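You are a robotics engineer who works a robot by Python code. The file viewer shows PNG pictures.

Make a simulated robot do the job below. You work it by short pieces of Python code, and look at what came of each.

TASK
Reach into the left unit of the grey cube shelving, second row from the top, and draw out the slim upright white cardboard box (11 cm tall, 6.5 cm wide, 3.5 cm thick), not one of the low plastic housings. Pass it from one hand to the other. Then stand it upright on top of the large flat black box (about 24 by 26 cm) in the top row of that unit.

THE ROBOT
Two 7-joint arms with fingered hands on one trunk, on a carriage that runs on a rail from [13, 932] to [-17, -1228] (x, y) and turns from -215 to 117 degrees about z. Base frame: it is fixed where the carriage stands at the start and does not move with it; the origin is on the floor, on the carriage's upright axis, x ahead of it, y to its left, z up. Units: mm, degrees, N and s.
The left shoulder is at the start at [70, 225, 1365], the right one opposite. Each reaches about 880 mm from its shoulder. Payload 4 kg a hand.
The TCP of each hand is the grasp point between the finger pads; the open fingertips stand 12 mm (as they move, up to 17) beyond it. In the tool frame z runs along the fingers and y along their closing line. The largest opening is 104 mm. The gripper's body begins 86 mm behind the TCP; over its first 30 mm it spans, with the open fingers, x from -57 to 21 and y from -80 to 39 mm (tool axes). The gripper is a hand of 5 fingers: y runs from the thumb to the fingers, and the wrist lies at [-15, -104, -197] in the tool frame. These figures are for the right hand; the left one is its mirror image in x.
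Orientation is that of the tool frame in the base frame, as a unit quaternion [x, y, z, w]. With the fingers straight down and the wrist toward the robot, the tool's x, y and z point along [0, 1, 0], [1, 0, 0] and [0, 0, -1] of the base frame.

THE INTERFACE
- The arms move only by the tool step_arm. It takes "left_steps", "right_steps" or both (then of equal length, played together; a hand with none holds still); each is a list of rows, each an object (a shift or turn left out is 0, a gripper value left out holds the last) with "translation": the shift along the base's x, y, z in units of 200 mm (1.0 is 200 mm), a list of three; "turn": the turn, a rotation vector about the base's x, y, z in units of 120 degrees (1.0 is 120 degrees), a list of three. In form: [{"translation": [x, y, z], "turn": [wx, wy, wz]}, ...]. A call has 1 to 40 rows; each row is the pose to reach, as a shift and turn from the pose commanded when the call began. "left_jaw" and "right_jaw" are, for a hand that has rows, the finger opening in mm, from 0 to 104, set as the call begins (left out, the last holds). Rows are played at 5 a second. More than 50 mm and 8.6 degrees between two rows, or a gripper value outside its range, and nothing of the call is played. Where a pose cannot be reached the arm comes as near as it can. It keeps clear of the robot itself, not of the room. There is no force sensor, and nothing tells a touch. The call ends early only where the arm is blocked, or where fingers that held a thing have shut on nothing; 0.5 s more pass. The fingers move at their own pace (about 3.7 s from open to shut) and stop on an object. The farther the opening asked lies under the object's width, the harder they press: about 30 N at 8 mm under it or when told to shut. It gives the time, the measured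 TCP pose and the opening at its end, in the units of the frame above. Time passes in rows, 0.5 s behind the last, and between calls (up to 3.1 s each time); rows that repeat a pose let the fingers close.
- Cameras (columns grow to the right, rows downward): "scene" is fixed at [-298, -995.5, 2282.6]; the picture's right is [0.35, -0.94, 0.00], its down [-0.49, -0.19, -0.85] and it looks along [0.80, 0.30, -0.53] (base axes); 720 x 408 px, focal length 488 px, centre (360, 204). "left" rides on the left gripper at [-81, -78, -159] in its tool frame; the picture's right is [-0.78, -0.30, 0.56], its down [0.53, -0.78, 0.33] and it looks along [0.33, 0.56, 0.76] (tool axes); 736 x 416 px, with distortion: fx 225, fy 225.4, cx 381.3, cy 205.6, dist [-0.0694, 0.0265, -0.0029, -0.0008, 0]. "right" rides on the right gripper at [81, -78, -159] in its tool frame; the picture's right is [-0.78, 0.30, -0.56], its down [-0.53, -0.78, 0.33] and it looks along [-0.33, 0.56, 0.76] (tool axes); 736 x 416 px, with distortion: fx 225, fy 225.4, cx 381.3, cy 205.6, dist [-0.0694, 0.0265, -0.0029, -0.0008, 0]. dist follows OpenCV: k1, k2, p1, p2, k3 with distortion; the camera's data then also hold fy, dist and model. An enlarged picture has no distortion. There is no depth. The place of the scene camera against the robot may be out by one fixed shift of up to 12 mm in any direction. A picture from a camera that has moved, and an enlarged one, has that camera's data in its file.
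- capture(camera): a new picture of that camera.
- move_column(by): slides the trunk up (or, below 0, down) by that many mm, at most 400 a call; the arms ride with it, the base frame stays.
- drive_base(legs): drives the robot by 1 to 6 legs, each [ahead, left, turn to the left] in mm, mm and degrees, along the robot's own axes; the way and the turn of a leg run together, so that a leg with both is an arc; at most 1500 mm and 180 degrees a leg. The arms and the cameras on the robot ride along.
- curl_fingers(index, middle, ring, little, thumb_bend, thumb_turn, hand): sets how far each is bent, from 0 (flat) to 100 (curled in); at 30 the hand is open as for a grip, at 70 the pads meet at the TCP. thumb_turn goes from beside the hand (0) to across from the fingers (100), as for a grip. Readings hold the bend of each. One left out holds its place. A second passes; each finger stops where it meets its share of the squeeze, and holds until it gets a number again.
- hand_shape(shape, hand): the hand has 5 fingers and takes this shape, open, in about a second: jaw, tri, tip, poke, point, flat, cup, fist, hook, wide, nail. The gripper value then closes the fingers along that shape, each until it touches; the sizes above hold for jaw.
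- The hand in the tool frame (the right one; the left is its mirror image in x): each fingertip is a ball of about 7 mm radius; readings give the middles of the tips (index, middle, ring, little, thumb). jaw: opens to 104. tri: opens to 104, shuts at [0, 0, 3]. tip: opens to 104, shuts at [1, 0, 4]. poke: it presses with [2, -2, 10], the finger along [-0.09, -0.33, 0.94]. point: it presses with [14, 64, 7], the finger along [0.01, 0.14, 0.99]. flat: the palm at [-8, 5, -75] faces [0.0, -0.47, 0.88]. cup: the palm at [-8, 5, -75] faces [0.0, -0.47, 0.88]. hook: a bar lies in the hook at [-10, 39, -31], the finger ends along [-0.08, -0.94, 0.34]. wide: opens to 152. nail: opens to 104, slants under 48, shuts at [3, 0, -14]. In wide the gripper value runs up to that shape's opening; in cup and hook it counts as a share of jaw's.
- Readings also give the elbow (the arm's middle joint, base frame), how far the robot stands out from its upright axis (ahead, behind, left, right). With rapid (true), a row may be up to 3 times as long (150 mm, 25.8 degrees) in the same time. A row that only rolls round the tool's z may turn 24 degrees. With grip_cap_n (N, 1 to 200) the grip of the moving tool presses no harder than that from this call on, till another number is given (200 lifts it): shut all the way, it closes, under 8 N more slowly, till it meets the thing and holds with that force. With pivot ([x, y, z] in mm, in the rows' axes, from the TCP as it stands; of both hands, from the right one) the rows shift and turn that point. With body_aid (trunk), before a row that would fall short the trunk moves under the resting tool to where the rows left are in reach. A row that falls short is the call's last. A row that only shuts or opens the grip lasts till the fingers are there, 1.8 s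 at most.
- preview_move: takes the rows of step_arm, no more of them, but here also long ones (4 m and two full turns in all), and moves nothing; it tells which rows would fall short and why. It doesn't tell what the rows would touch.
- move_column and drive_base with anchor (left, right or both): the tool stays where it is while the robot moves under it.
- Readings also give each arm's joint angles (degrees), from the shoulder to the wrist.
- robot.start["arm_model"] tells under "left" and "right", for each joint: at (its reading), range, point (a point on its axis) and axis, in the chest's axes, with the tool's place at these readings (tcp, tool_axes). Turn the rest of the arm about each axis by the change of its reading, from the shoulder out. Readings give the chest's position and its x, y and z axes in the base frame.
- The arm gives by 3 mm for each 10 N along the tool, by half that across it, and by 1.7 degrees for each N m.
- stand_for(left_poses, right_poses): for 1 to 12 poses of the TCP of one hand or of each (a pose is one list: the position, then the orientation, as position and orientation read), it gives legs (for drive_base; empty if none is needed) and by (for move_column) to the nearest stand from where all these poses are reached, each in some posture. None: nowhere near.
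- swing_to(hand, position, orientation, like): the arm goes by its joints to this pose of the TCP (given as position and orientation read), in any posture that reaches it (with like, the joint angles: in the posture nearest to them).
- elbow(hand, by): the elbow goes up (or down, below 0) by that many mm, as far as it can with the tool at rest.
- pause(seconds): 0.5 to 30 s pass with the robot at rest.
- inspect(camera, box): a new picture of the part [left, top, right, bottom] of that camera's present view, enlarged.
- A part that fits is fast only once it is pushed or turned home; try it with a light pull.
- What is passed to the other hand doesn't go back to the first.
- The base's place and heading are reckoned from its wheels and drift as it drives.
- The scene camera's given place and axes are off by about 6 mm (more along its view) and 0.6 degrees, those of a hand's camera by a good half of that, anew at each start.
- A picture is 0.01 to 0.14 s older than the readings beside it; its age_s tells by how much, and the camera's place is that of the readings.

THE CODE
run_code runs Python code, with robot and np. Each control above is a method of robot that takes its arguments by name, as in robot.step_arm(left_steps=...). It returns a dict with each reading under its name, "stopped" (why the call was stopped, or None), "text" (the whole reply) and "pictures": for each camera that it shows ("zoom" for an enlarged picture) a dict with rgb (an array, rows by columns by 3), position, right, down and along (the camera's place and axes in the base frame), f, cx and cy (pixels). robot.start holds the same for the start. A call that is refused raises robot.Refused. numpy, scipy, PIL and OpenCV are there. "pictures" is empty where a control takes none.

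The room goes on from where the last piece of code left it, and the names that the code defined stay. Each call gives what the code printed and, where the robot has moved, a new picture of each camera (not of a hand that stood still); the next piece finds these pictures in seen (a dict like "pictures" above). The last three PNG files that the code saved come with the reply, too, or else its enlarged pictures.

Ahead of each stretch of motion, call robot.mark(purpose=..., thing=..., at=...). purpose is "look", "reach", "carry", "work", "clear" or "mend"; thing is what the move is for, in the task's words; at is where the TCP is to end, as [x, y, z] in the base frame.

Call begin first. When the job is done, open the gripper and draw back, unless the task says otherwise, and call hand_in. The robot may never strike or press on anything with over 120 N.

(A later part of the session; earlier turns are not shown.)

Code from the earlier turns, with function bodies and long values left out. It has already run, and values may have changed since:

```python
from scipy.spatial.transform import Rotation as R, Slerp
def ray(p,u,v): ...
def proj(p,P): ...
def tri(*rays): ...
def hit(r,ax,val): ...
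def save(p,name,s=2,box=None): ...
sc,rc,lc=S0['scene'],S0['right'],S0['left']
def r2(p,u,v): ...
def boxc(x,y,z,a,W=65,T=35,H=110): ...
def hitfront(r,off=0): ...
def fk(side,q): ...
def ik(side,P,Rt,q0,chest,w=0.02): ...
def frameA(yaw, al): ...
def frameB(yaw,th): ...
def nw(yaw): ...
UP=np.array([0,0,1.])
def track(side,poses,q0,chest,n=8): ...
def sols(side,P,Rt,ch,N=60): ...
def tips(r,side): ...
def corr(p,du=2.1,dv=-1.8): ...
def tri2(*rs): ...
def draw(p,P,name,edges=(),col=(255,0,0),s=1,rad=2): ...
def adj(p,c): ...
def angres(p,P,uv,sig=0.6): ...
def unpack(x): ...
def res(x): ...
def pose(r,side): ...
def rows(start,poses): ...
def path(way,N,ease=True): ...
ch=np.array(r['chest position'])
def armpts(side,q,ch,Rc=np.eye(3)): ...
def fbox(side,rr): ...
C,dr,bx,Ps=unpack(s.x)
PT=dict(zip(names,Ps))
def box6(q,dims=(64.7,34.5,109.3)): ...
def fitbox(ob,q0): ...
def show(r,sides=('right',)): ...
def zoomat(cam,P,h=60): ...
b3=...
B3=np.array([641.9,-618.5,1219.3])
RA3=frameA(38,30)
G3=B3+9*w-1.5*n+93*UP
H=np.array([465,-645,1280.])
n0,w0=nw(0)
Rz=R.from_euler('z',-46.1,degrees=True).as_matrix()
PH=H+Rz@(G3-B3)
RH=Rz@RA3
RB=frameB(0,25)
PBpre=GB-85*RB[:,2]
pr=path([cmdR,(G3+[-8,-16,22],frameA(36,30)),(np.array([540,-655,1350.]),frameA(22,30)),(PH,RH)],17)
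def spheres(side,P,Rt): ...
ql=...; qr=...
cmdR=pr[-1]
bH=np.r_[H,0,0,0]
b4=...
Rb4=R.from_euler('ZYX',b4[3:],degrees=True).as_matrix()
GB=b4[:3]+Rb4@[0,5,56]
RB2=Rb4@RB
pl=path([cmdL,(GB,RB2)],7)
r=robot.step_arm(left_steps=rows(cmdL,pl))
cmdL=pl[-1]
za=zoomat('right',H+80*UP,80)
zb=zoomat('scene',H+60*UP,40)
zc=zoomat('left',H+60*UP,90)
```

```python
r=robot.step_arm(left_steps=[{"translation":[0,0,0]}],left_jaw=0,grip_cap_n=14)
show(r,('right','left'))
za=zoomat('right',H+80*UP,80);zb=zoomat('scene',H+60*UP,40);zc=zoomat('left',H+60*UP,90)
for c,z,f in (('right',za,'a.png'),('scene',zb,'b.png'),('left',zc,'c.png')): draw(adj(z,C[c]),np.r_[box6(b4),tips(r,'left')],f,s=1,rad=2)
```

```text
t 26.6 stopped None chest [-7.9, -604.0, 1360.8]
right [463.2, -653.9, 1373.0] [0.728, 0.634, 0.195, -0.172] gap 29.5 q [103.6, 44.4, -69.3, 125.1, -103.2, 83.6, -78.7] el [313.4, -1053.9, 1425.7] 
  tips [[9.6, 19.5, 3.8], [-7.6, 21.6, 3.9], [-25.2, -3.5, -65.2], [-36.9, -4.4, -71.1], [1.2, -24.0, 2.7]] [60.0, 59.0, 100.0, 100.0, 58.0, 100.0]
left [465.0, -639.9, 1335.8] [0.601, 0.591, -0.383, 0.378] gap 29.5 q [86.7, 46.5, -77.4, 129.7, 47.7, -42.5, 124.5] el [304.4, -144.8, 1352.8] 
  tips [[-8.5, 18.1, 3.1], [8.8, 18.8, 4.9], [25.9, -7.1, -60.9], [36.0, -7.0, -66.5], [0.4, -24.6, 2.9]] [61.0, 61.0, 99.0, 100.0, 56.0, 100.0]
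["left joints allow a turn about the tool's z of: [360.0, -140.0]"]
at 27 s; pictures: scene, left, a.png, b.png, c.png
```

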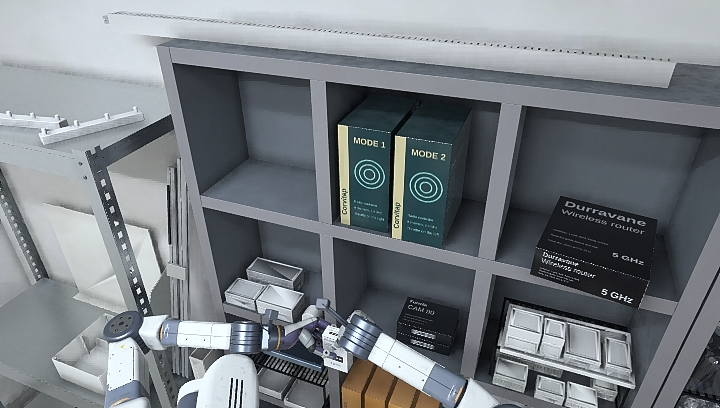

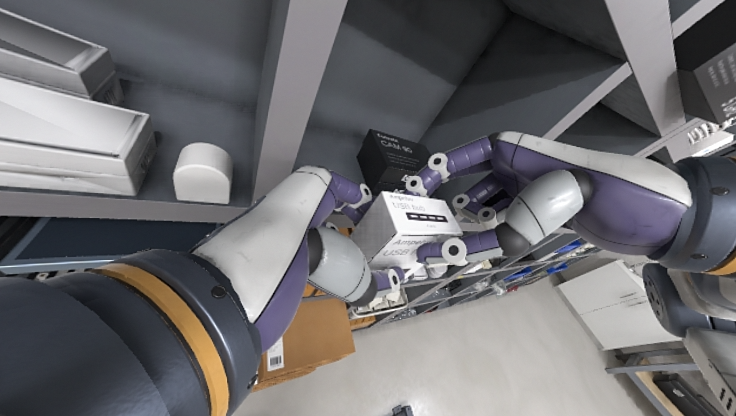

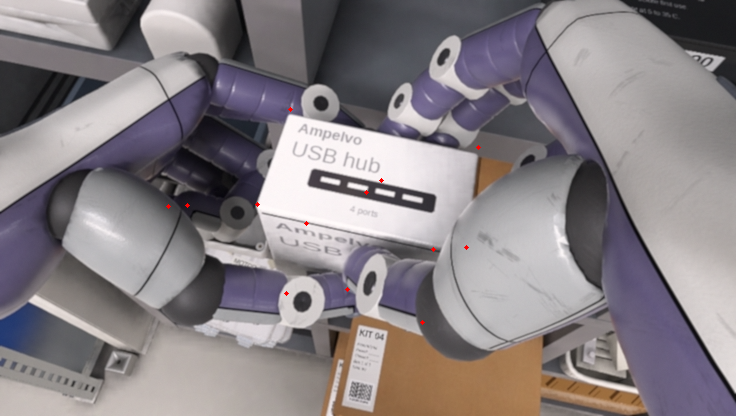

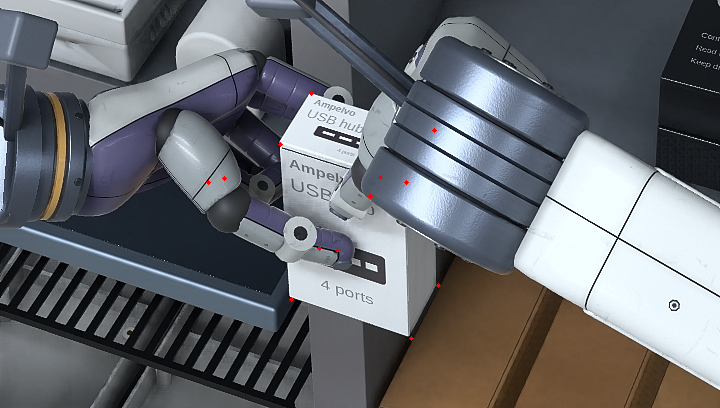

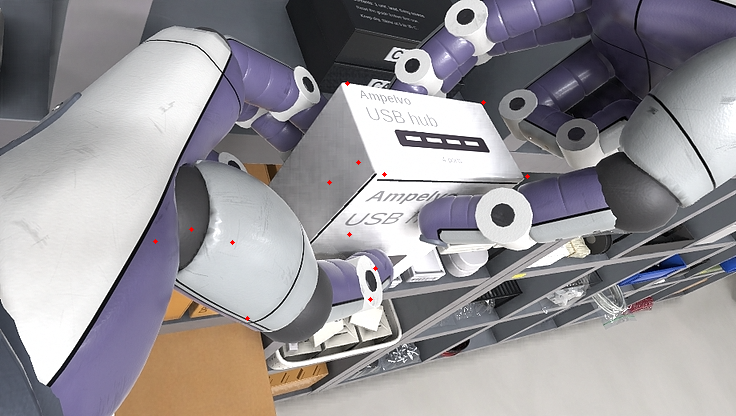

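```python
Prest=np.array([410,-830,1400.])
robot.mark(purpose="clear",thing="slim upright white cardboard box",at=Prest.tolist())
r=robot.step_arm(right_steps=[{"translation":[0,0,0]}],right_jaw=62)
print(r['right_finger_gap'],r['left_finger_gap'],r['stopped'])
assert r['right_finger_gap']>52 and r['left_finger_gap']>24
pr=path([cmdR,(PH+[0,-45,35],RH),(Prest,RH)],9)
r=robot.step_arm(right_steps=rows(cmdR,pr));cmdR=pr[-1]
show(r,('right','left'))
za=zoomat('right',H+60*UP,70);zb=zoomat('scene',H+60*UP,36);zc=zoomat('left',H+70*UP,75)
for c,z,f in (('right',za,'a.png'),('scene',zb,'b.png'),('left',zc,'c.png')): draw(adj(z,C[c]),np.r_[box6(b4),tips(r,'left')],f,s=2,rad=2)
```

```text
62.0 29.5 None
t 30.4 stopped None chest [-9.3, -604.4, 1364.1]
right [410.5, -829.3, 1398.8] [0.728, 0.634, 0.195, -0.172] gap 62.0 q [101.4, 78.4, -57.7, 129.9, -82.5, 80.9, -104.9] el [148.9, -1157.1, 1392.2] 
  tips [[9.8, 38.5, 4.5], [-9.5, 37.7, 4.5], [-25.3, -7.4, -54.8], [-35.7, -7.9, -61.9], [-0.4, -38.9, 3.3]] [46.0, 46.0, 95.0, 96.0, 46.0, 100.0]
left [464.9, -639.9, 1335.8] [0.601, 0.591, -0.383, 0.378] gap 29.5 q [86.2, 46.5, -77.6, 129.8, 47.0, -42.3, 124.6] el [306.1, -142.6, 1352.5] 
  tips [[-8.5, 18.1, 3.1], [8.8, 18.8, 4.9], [24.9, -5.2, -65.1], [37.2, -5.7, -70.1], [0.4, -24.6, 2.9]] [61.0, 61.0, 100.0, 100.0, 56.0, 100.0]
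["right joints allow a turn about the tool's z of: [290.0, -40.0]"]
at 30 s; pictures: scene, right, a.png, b.png, c.png
```

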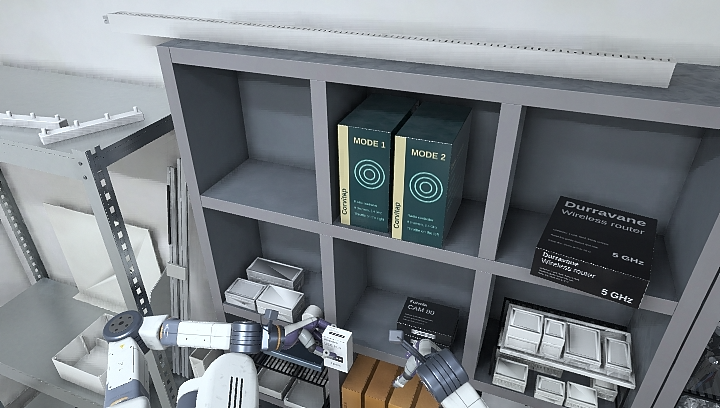

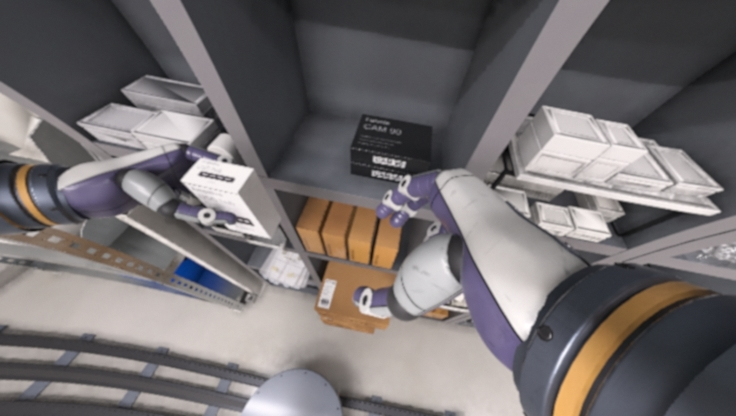

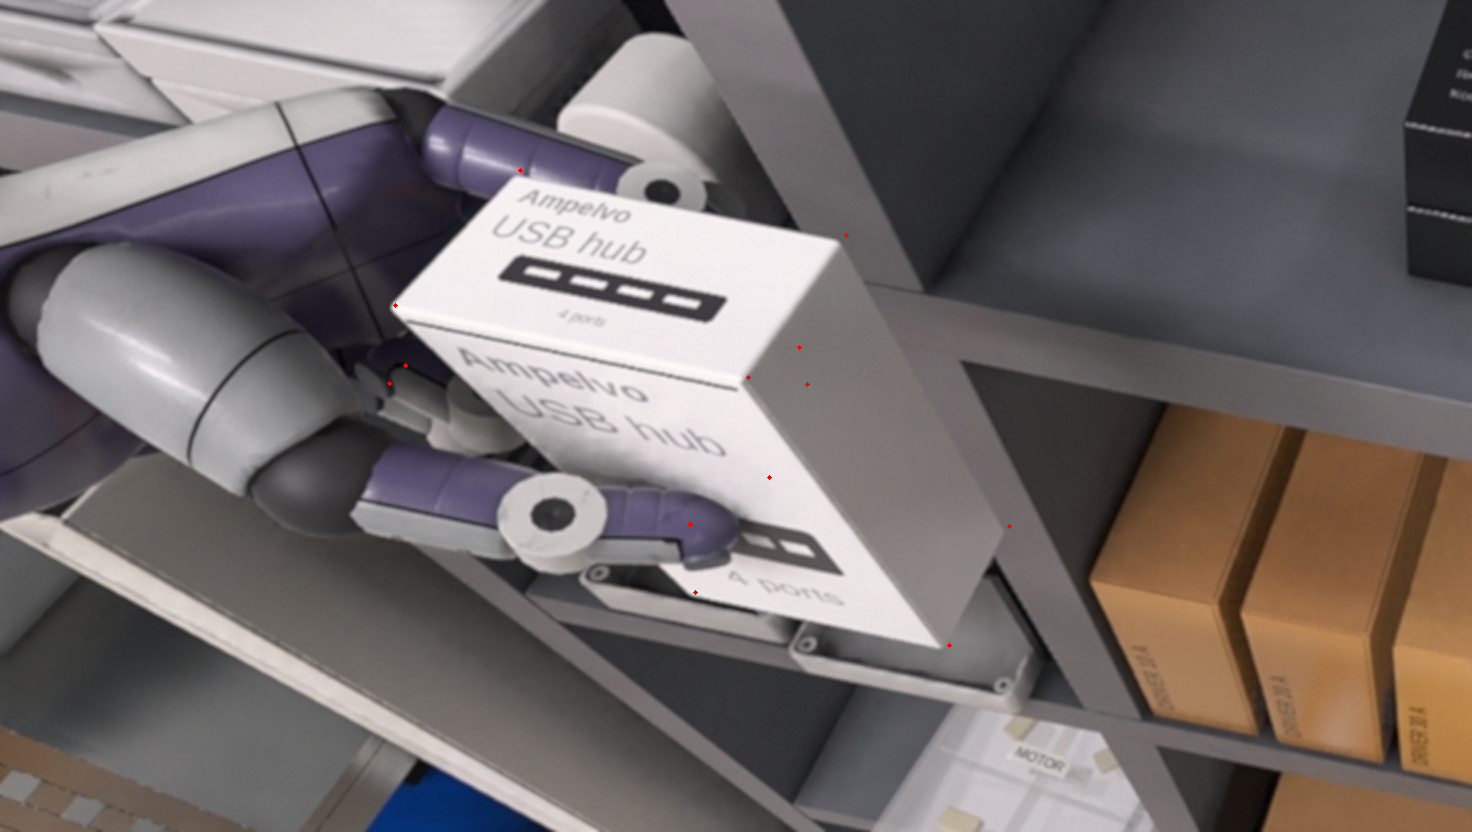

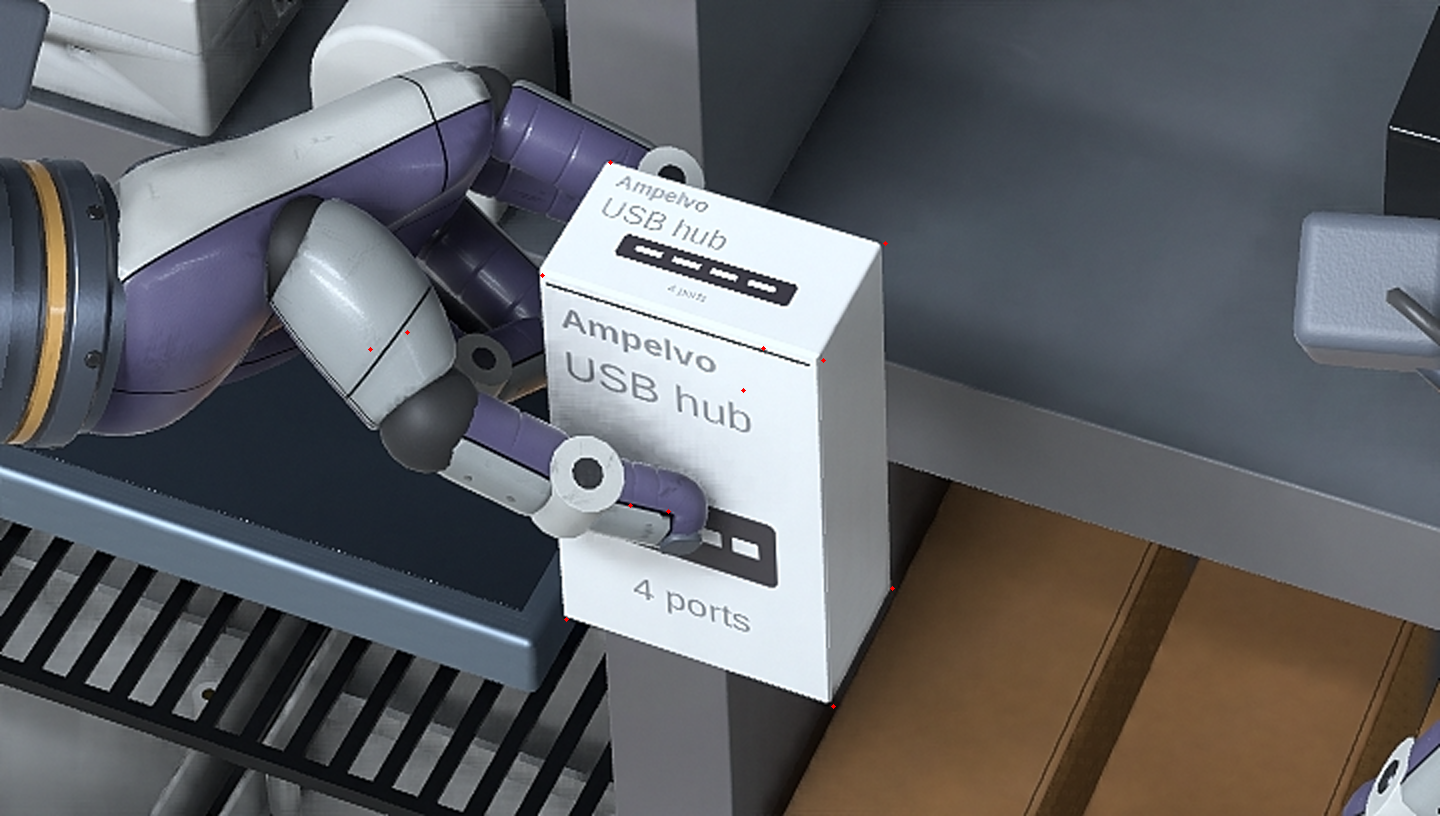

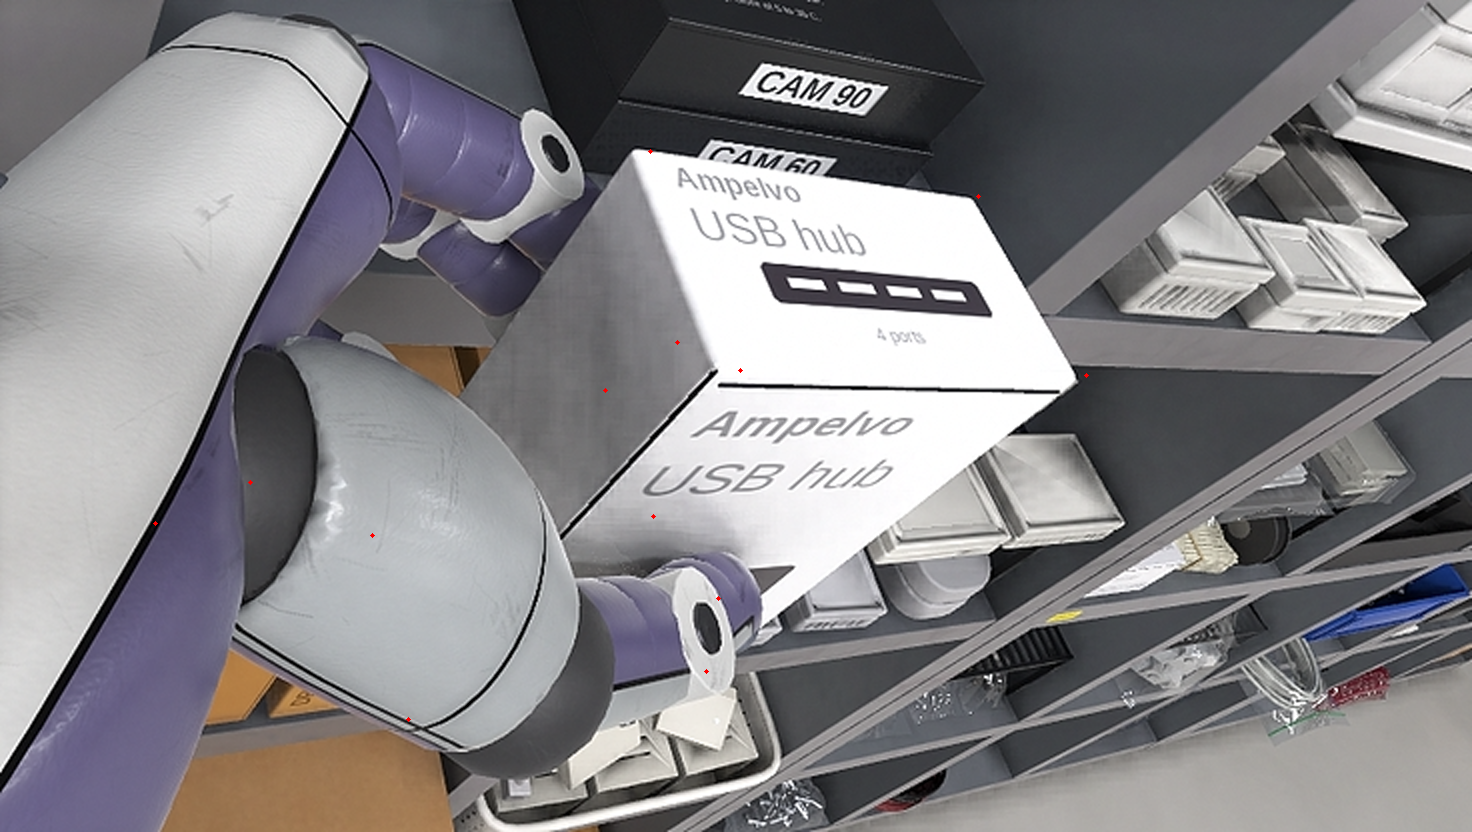

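```python
b5=fitbox([('right',za,[0,1,2,3,4,5,7],[(692,596),(943,648),(390,308),(743,378),(514,176),(839,242),(1002,532)]),
('scene',zb,[0,1,2,3,4,5,7],[(565,615),(829,703),(540,272),(819,358),(609,161),(883,245),(890,588)]),
('left',zc,[2,3,4,5],[(716,367),(1078,380),(633,149),(972,197)])],bH)
pL,RL=pose(r,'left');Rb5=R.from_euler('ZYX',b5[3:],degrees=True).as_matrix()
t_in=RL.T@(b5[:3]-pL);R_in=RL.T@Rb5
def hand_for(B,yw):
    Rt=R.from_euler('z',yw,degrees=True).as_matrix()@R_in.T
    return np.array(B,float)-Rt@t_in,Rt
print('tray',tri(r2(adj(sc,C['scene']),1271,776),ray(adj(seen['right'],C['right']),719,211)))
pl=path([cmdL,hand_for([425,-625,1725],25)],14)
print(robot.preview_move(left_steps=rows(cmdL,pl+[hand_for([676,-620,1715],25),hand_for([676,-620,1681],25)]))['text'])
ql=np.array(r['left_joint angles'])
track('left',[pl[-1],hand_for([676,-620,1715],25),hand_for([676,-620,1681],25),hand_for([640,-560,1720],25),hand_for([420,-560,1720],25)],ql,np.array(r['chest position']))
```

```text
box [ 463.07 -643.87 1279.     -1.08    0.12   -0.26] rms 0.68 max 1.3
tray (array([  591.03, -1317.95,  1345.54]), [2.510977641131695, 2.5109776411317117])
every row is in reach
left fingertips at the last pose, as now bent (base frame): [[698.0, -614.0, 1743.0], [695.0, -608.0, 1727.0], [644.0, -555.0, 1742.0], [638.0, -546.0, 1734.0], [656.0, -629.0, 1736.0]]
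left [ 424.9  -620.91 1781.82] q [142.  21. -63.  78.  84. -88. 117.] err 0.0 elbow [ 254. -273. 1624.] wrist [ 252. -498. 1852.]
left [ 675.9  -615.91 1771.82] q [135.  -4. -64.  13.  83. -67.  73.] err 0.1 elbow [ 295. -423. 1607.] wrist [ 503. -493. 1842.]
left [ 675.9  -615.91 1737.82] q [128.   7. -67.  39.  79. -67.  87.] err 0.0 elbow [ 324. -357. 1579.] wrist [ 503. -493. 1808.]
left [ 639.9  -555.91 1776.82] q [132.  13. -65.  41.  82. -73.  84.] err 0.0 elbow [ 305. -320. 1594.] wrist [ 467. -433. 1847.]
left [ 419.9  -555.91 1776.82] q [140.  30. -60.  83.  87. -90. 114.] err 0.0 elbow [ 247. -224. 1604.] wrist [ 247. -433. 1847.]
at 30 s; pictures: scene
```

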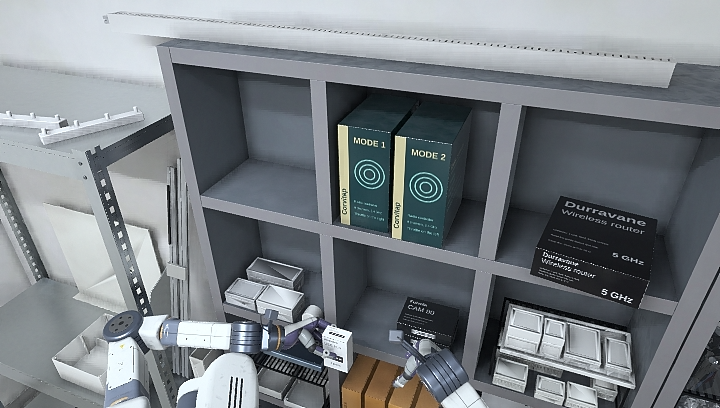

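```python
robot.mark(purpose="carry",thing="slim upright white cardboard box",at=hand_for([668,-1166,1681],25)[0].tolist())
pl=path([cmdL,hand_for([440,-620,1660],25)],13)
r=robot.step_arm(left_steps=rows(cmdL,pl));cmdL=pl[-1]
assert r['stopped'] is None and r['left_finger_gap']>24
r=robot.move_column(by=65);assert r['stopped'] is None
r=robot.drive_base(legs=[[-7.6,-550,0]])
show(r,('right','left'));print(r['robot x, y, heading'])
```

```text
t 38.8 stopped None chest [-16.4, -1155.7, 1429.8]
right [401.2, -1380.5, 1464.2] [0.728, 0.634, 0.195, -0.172] gap 62.0 q [102.4, 78.4, -58.7, 129.8, -82.4, 80.8, -104.9] el [140.1, -1710.4, 1456.6] 
  tips [[9.8, 38.5, 4.5], [-9.5, 37.7, 4.5], [-25.3, -7.4, -54.8], [-35.7, -7.9, -61.9], [-0.4, -38.9, 3.3]] [46.0, 46.0, 95.0, 96.0, 46.0, 100.0]
left [433.4, -1169.7, 1781.9] [0.453, 0.712, -0.287, 0.453] gap 28.9 q [134.7, 26.6, -63.2, 93.0, 81.3, -85.1, 124.6] el [265.0, -791.8, 1655.8] 
  tips [[-9.4, 19.3, 3.1], [8.6, 19.0, 3.1], [26.5, -4.2, -65.2], [37.2, -5.7, -70.1], [-1.4, -26.4, 3.7]] [61.0, 61.0, 100.0, 100.0, 56.0, 100.0]
[]
[-15.0, -1157.4, 0.5]
at 39 s; pictures: scene, right, left
```

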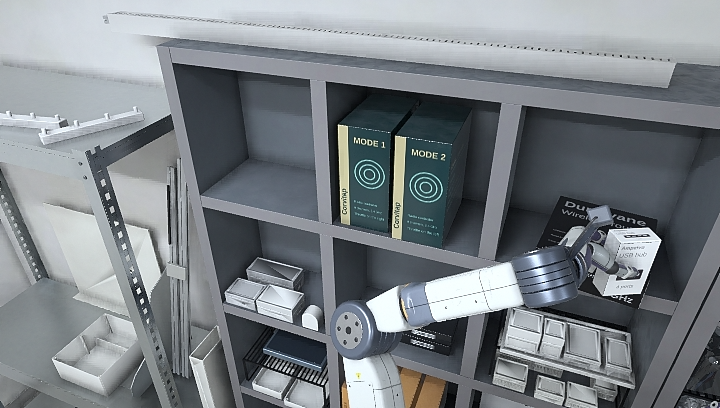

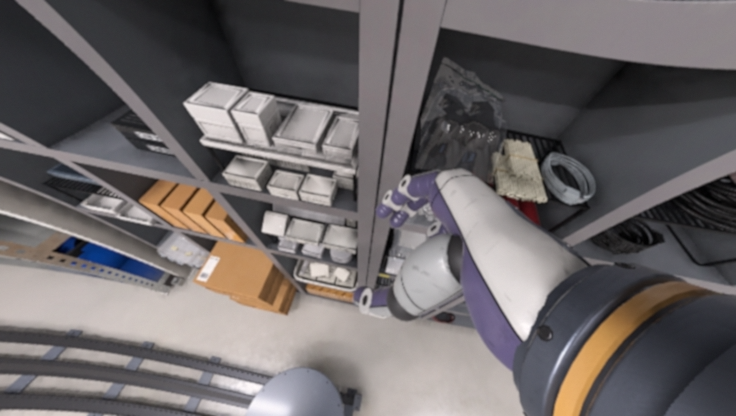

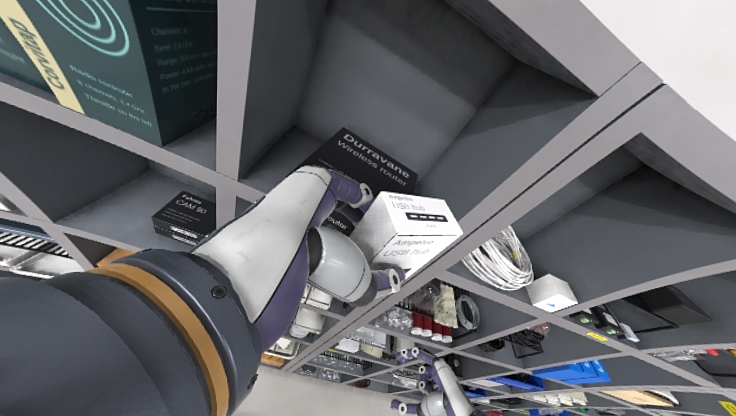

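```python
def held(r):
    p,Rl=pose(r,'left');return np.r_[p+Rl@t_in,R.from_matrix(Rl@R_in).as_euler('ZYX',degrees=True)]
b6=held(r);print(b6)
PT['rbr']=PT['rfr']+PT['rbl']-PT['rfl']
env=np.array([PT[k] for k in ('rfl','rfr','rbl','rbr','d2R','d2L')])
za=robot.inspect(camera='left',box=[200,100,440,236])['pictures']['zoom'];zb=zoomat('scene',b6[:3]+70*UP,52);zc=zoomat('left',b6[:3]+70*UP,75)
for c,z,f in (('left',za,'a.png'),('scene',zb,'b.png'),('left',zc,'c.png')): draw(adj(z,C[c]),np.r_[box6(b6),env],f,s=2,rad=2)
```

```text
[  433.4  -1173.86  1725.08    24.95     0.11    -0.02]
at 39 s; pictures: a.png, b.png, c.png
```

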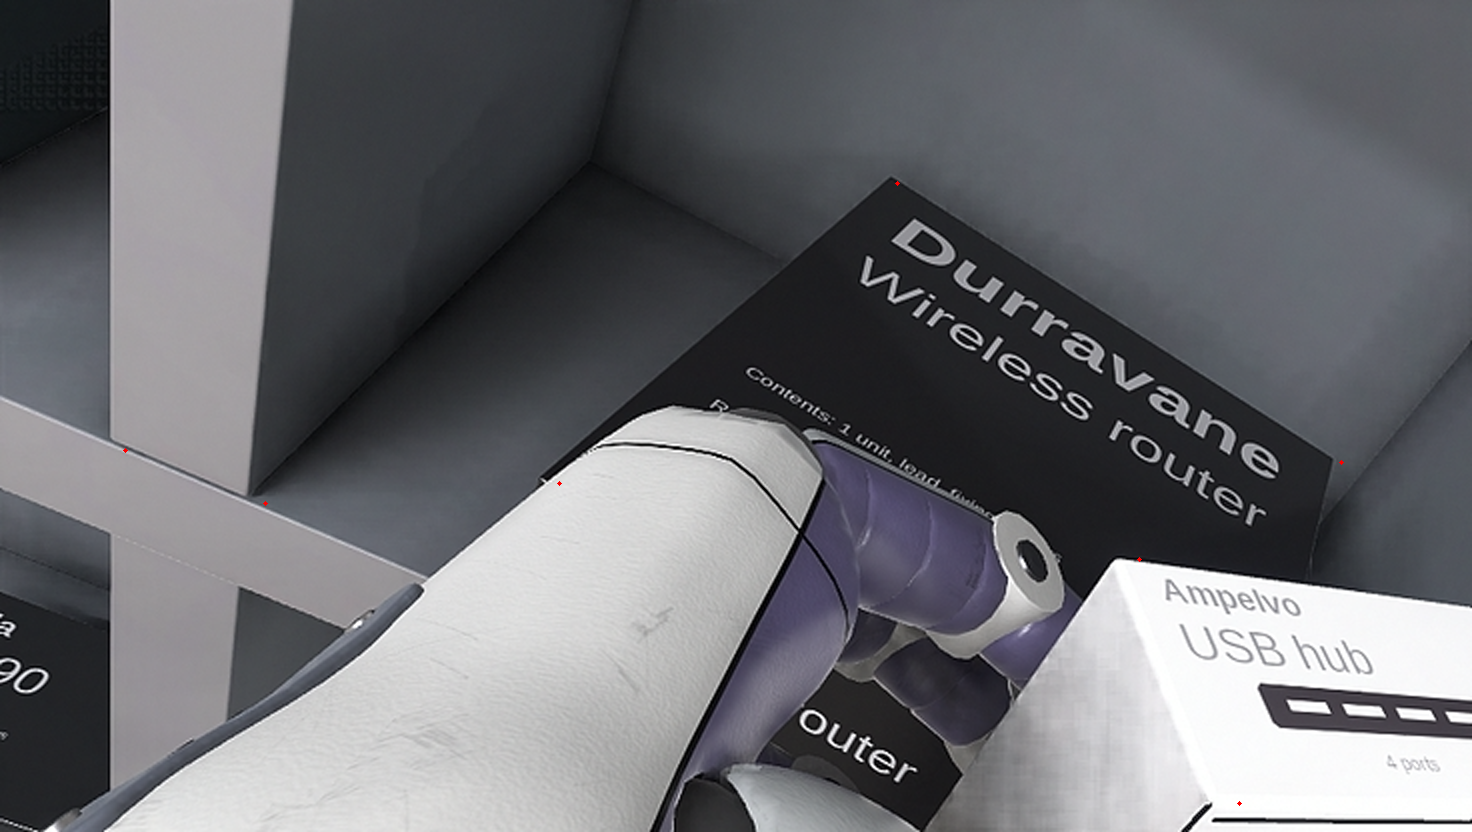

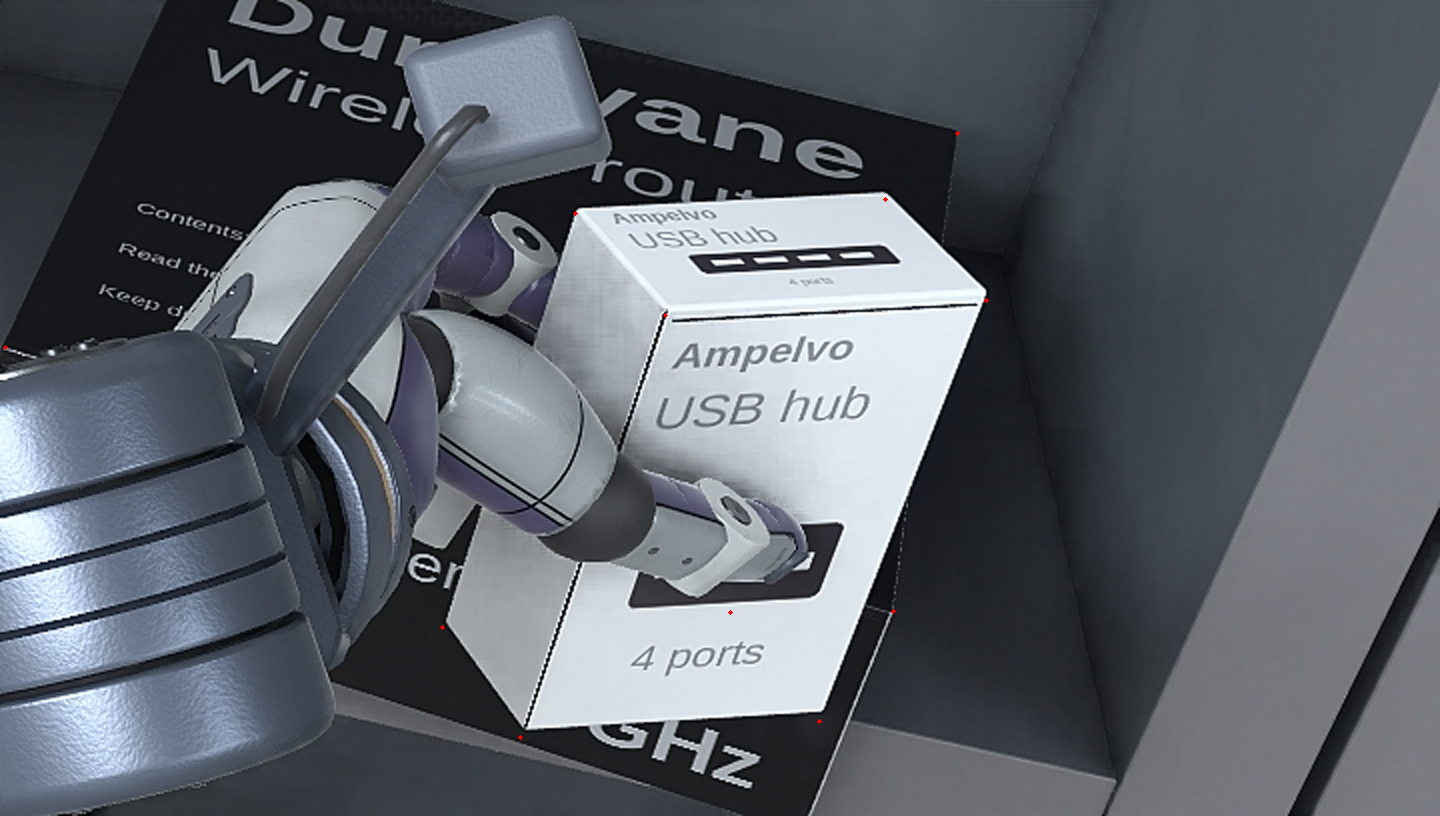

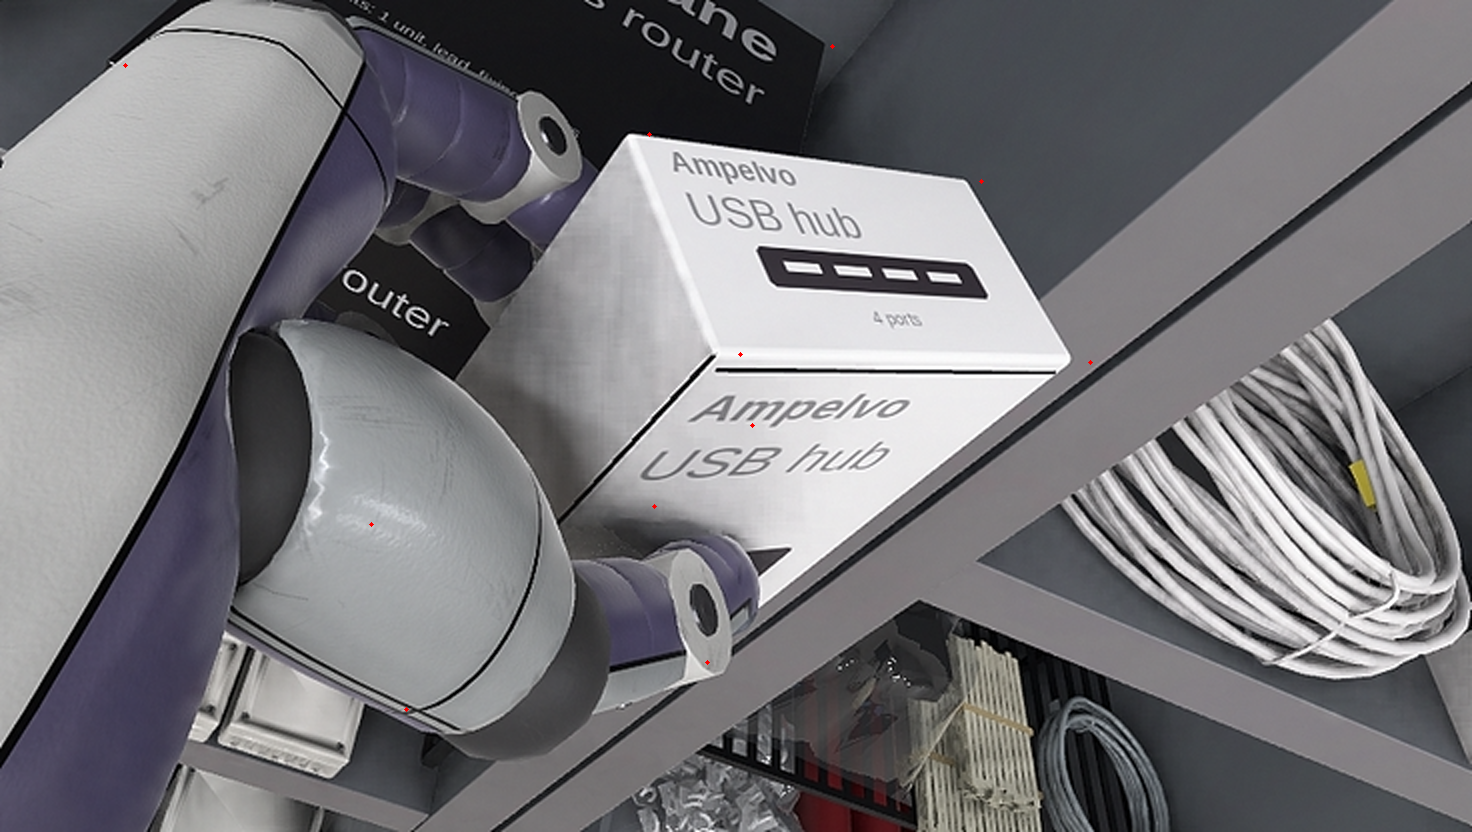

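```python
zl6,zs6,zlc6,r6=za,zb,zc,r
cmdL=pose(r,'left')
pl=path([cmdL,hand_for([600,-1168,1717],25),hand_for([666,-1166,1697],25)],11)
t=robot.preview_move(left_steps=rows(cmdL,pl))['text'];print(t);assert t.startswith('every row')
r=robot.step_arm(left_steps=rows(cmdL,pl));cmdL=pl[-1];show(r,('left',));print(cmdL[0])
b7=held(r);print(b7)
za=robot.inspect(camera='left',box=[200,70,520,290])['pictures']['zoom'];zb=zoomat('scene',b7[:3]+20*UP,58)
for c,z,f in (('left',za,'a.png'),('scene',zb,'b.png')): draw(adj(z,C[c]),np.r_[box6(b7),env],f,s=2,rad=2)
```

```text
every row is in reach
left fingertips at the last pose, as now bent (base frame): [[686.0, -1160.0, 1759.0], [683.0, -1153.0, 1743.0], [632.0, -1100.0, 1756.0], [626.0, -1091.0, 1749.0], [644.0, -1175.0, 1752.0]]
t 41.6 stopped None chest [-16.1, -1155.7, 1429.3]
left [667.2, -1160.1, 1751.6] [0.452, 0.712, -0.287, 0.453] gap 28.9 q [121.9, 14.8, -68.7, 56.3, 75.7, -65.0, 96.8] el [331.2, -860.6, 1612.9] 
  tips [[-9.4, 19.3, 3.1], [8.6, 19.0, 3.1], [26.5, -4.2, -65.2], [37.2, -5.7, -70.1], [-0.8, -26.0, 3.5]] [61.0, 61.0, 100.0, 100.0, 56.0, 100.0]
["left joints allow a turn about the tool's z of: [110.0, -30.0]"]
[  665.9  -1161.91  1753.82]
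[  667.18 -1164.31  1694.79    25.03     0.17    -0.05]
at 42 s; pictures: scene, left, a.png, b.png
```

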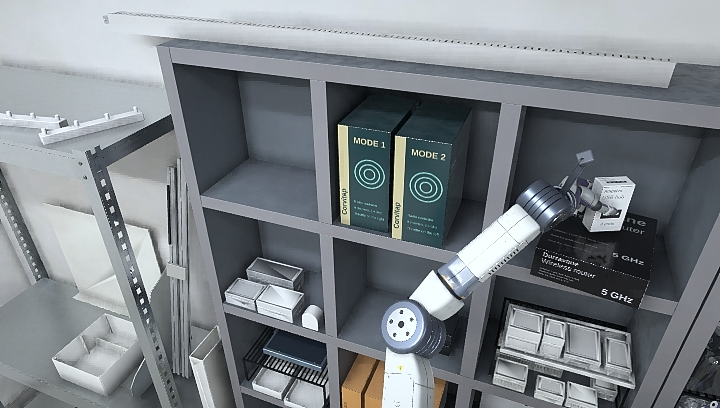

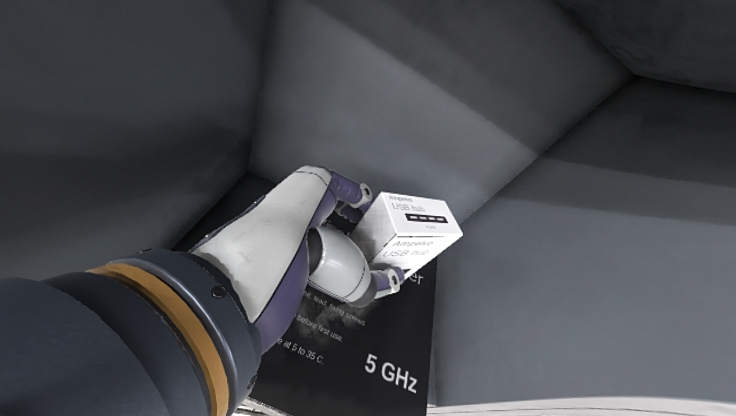

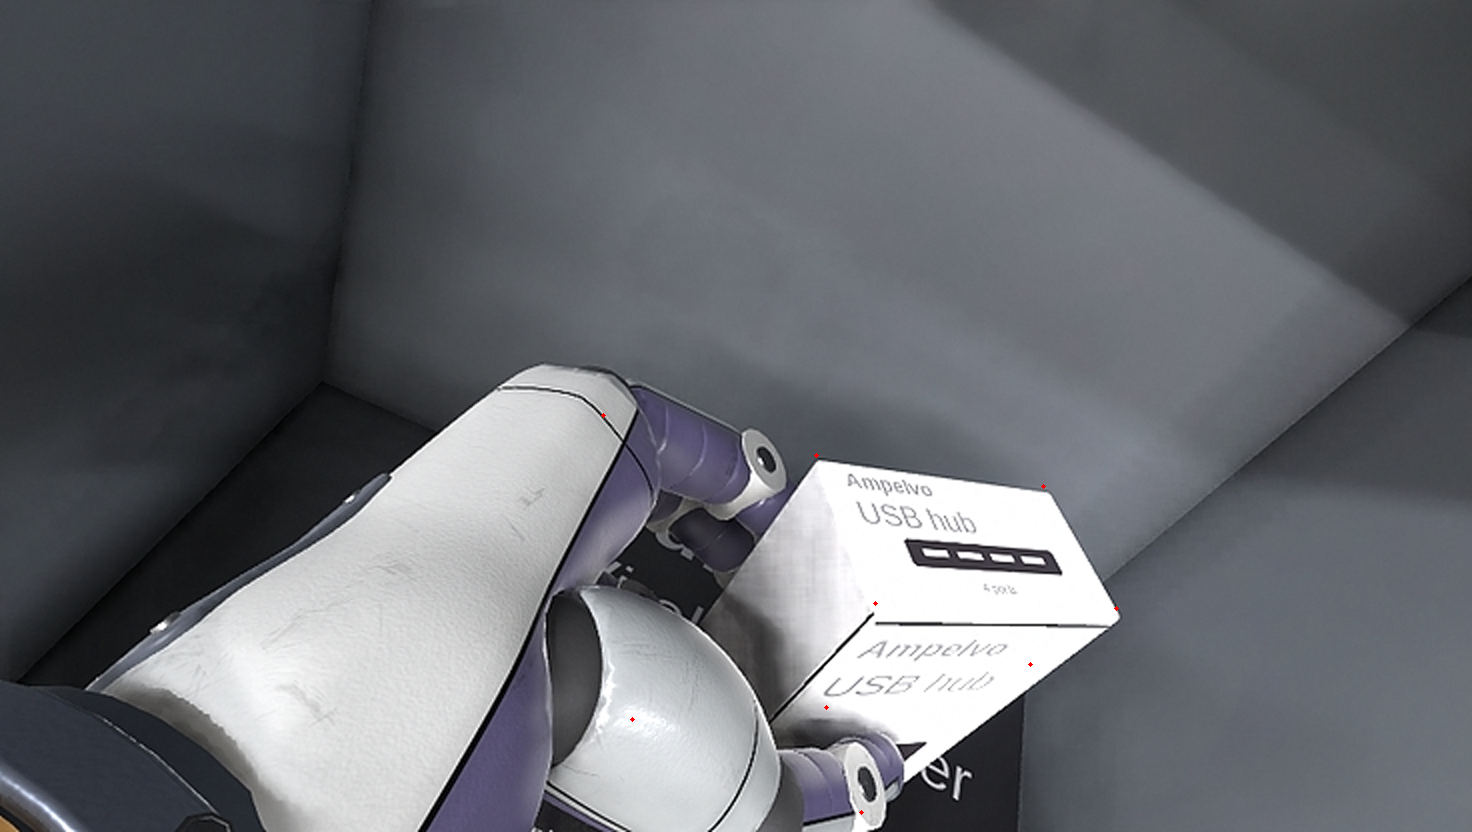

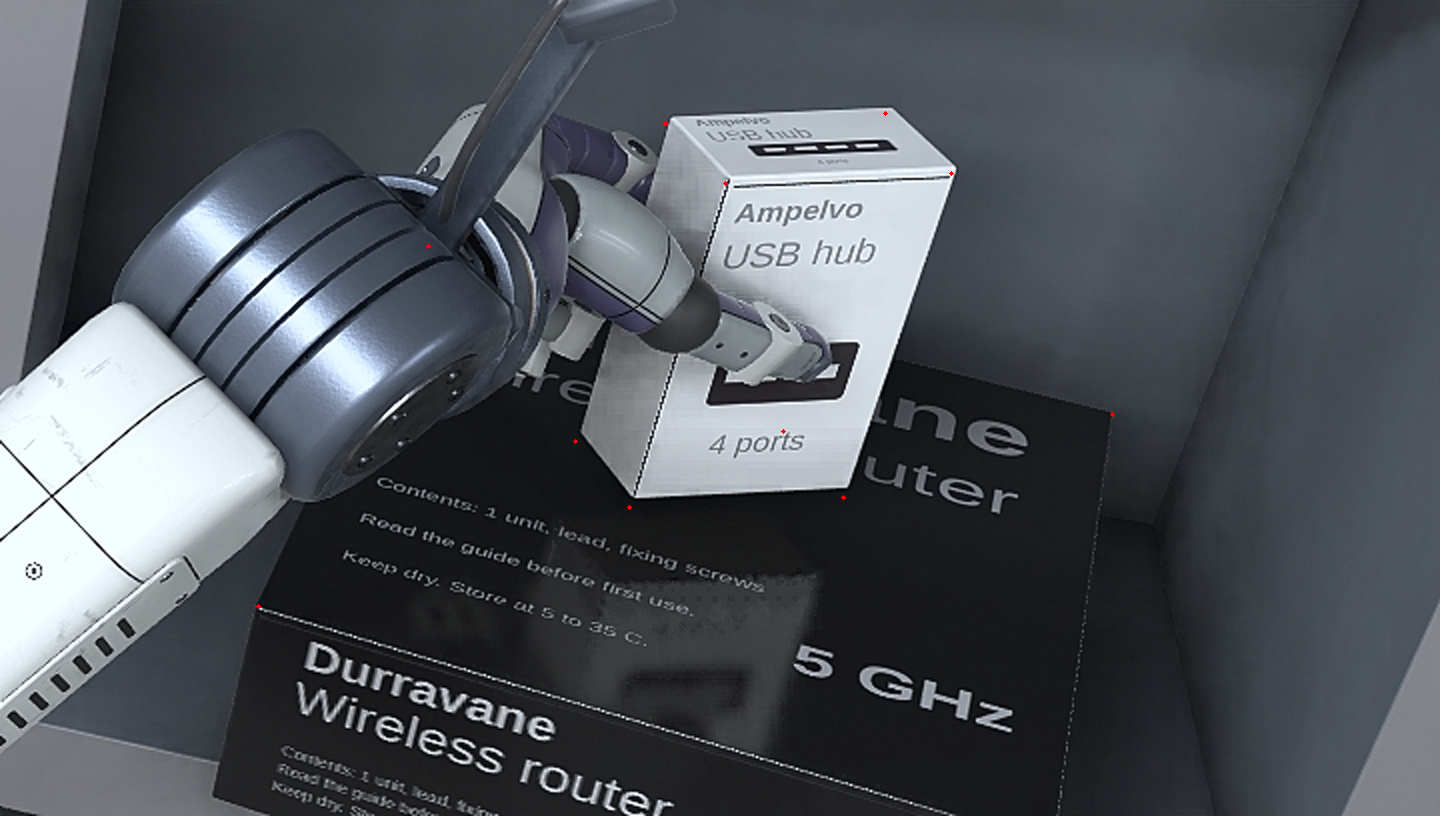

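```python
pl=path([cmdL,(cmdL[0]-16*UP,cmdL[1])],5)
r=robot.step_arm(left_steps=rows(cmdL,pl));cmdL=pl[-1];show(r,('left',));print(cmdL[0])
b8=held(r);print(b8)
zb=zoomat('scene',b7[:3]+20*UP,58)
g=(255*(zb['rgb']/255.)**0.6).astype(np.uint8);save(g,'b.png')
```

```text
t 42.9 stopped None chest [-16.1, -1155.7, 1429.3]
left [665.2, -1160.4, 1735.5] [0.452, 0.713, -0.286, 0.454] gap 28.9 q [120.3, 16.6, -69.1, 60.7, 74.3, -64.5, 99.4] el [336.4, -845.9, 1602.3] 
  tips [[-9.4, 19.3, 3.1], [8.6, 19.0, 3.1], [26.5, -4.2, -65.2], [37.2, -5.7, -70.1], [-0.8, -26.0, 3.5]] [61.0, 61.0, 100.0, 100.0, 56.0, 100.0]
["left joints allow a turn about the tool's z of: [60.0, -40.0]"]
[  665.9  -1161.91  1737.82]
[  665.27 -1164.55  1678.68    25.17     0.07    -0.03]
at 43 s; pictures: scene, left, b.png
```

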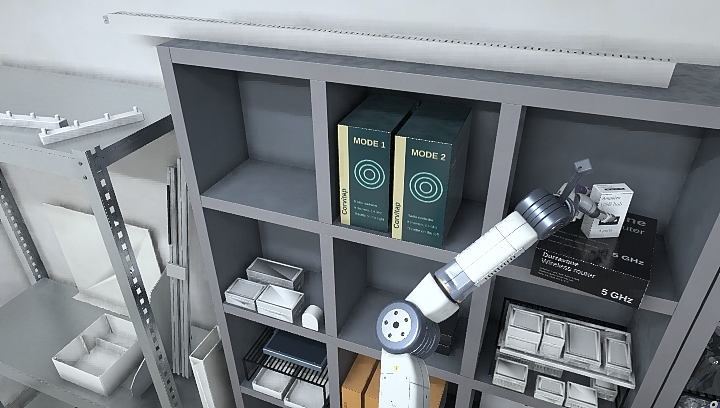

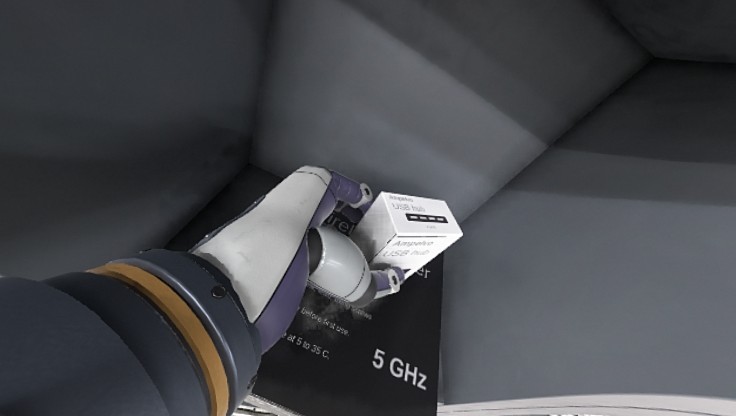

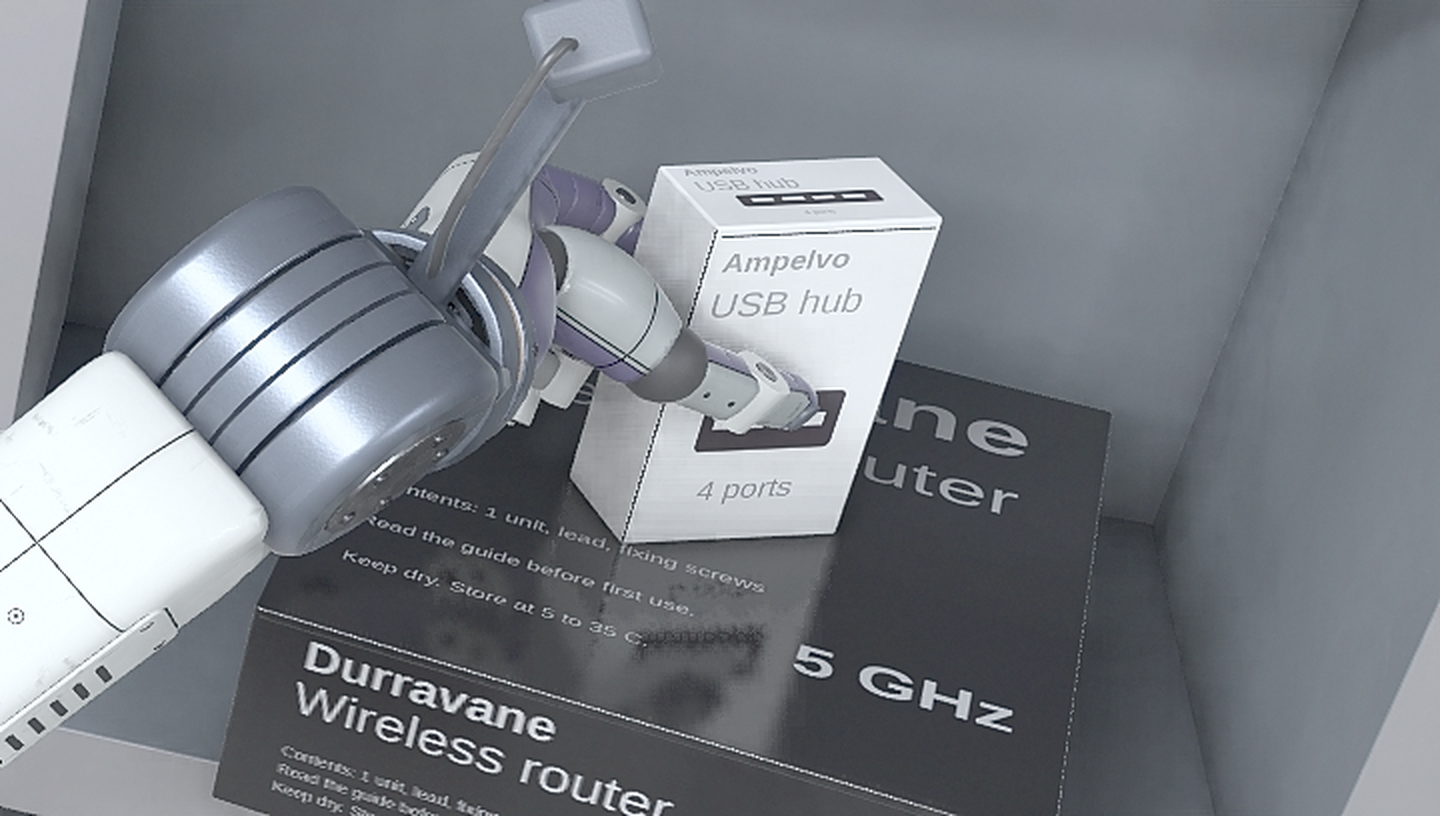

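```python
zb=zoomat('scene',b8[:3],34)
g=(255*(zb['rgb']/255.)**0.6).astype(np.uint8);save(g,'b.png',s=3.5,box=(160,90,560,330))
```

```text
at 43 s; pictures: b.png
```

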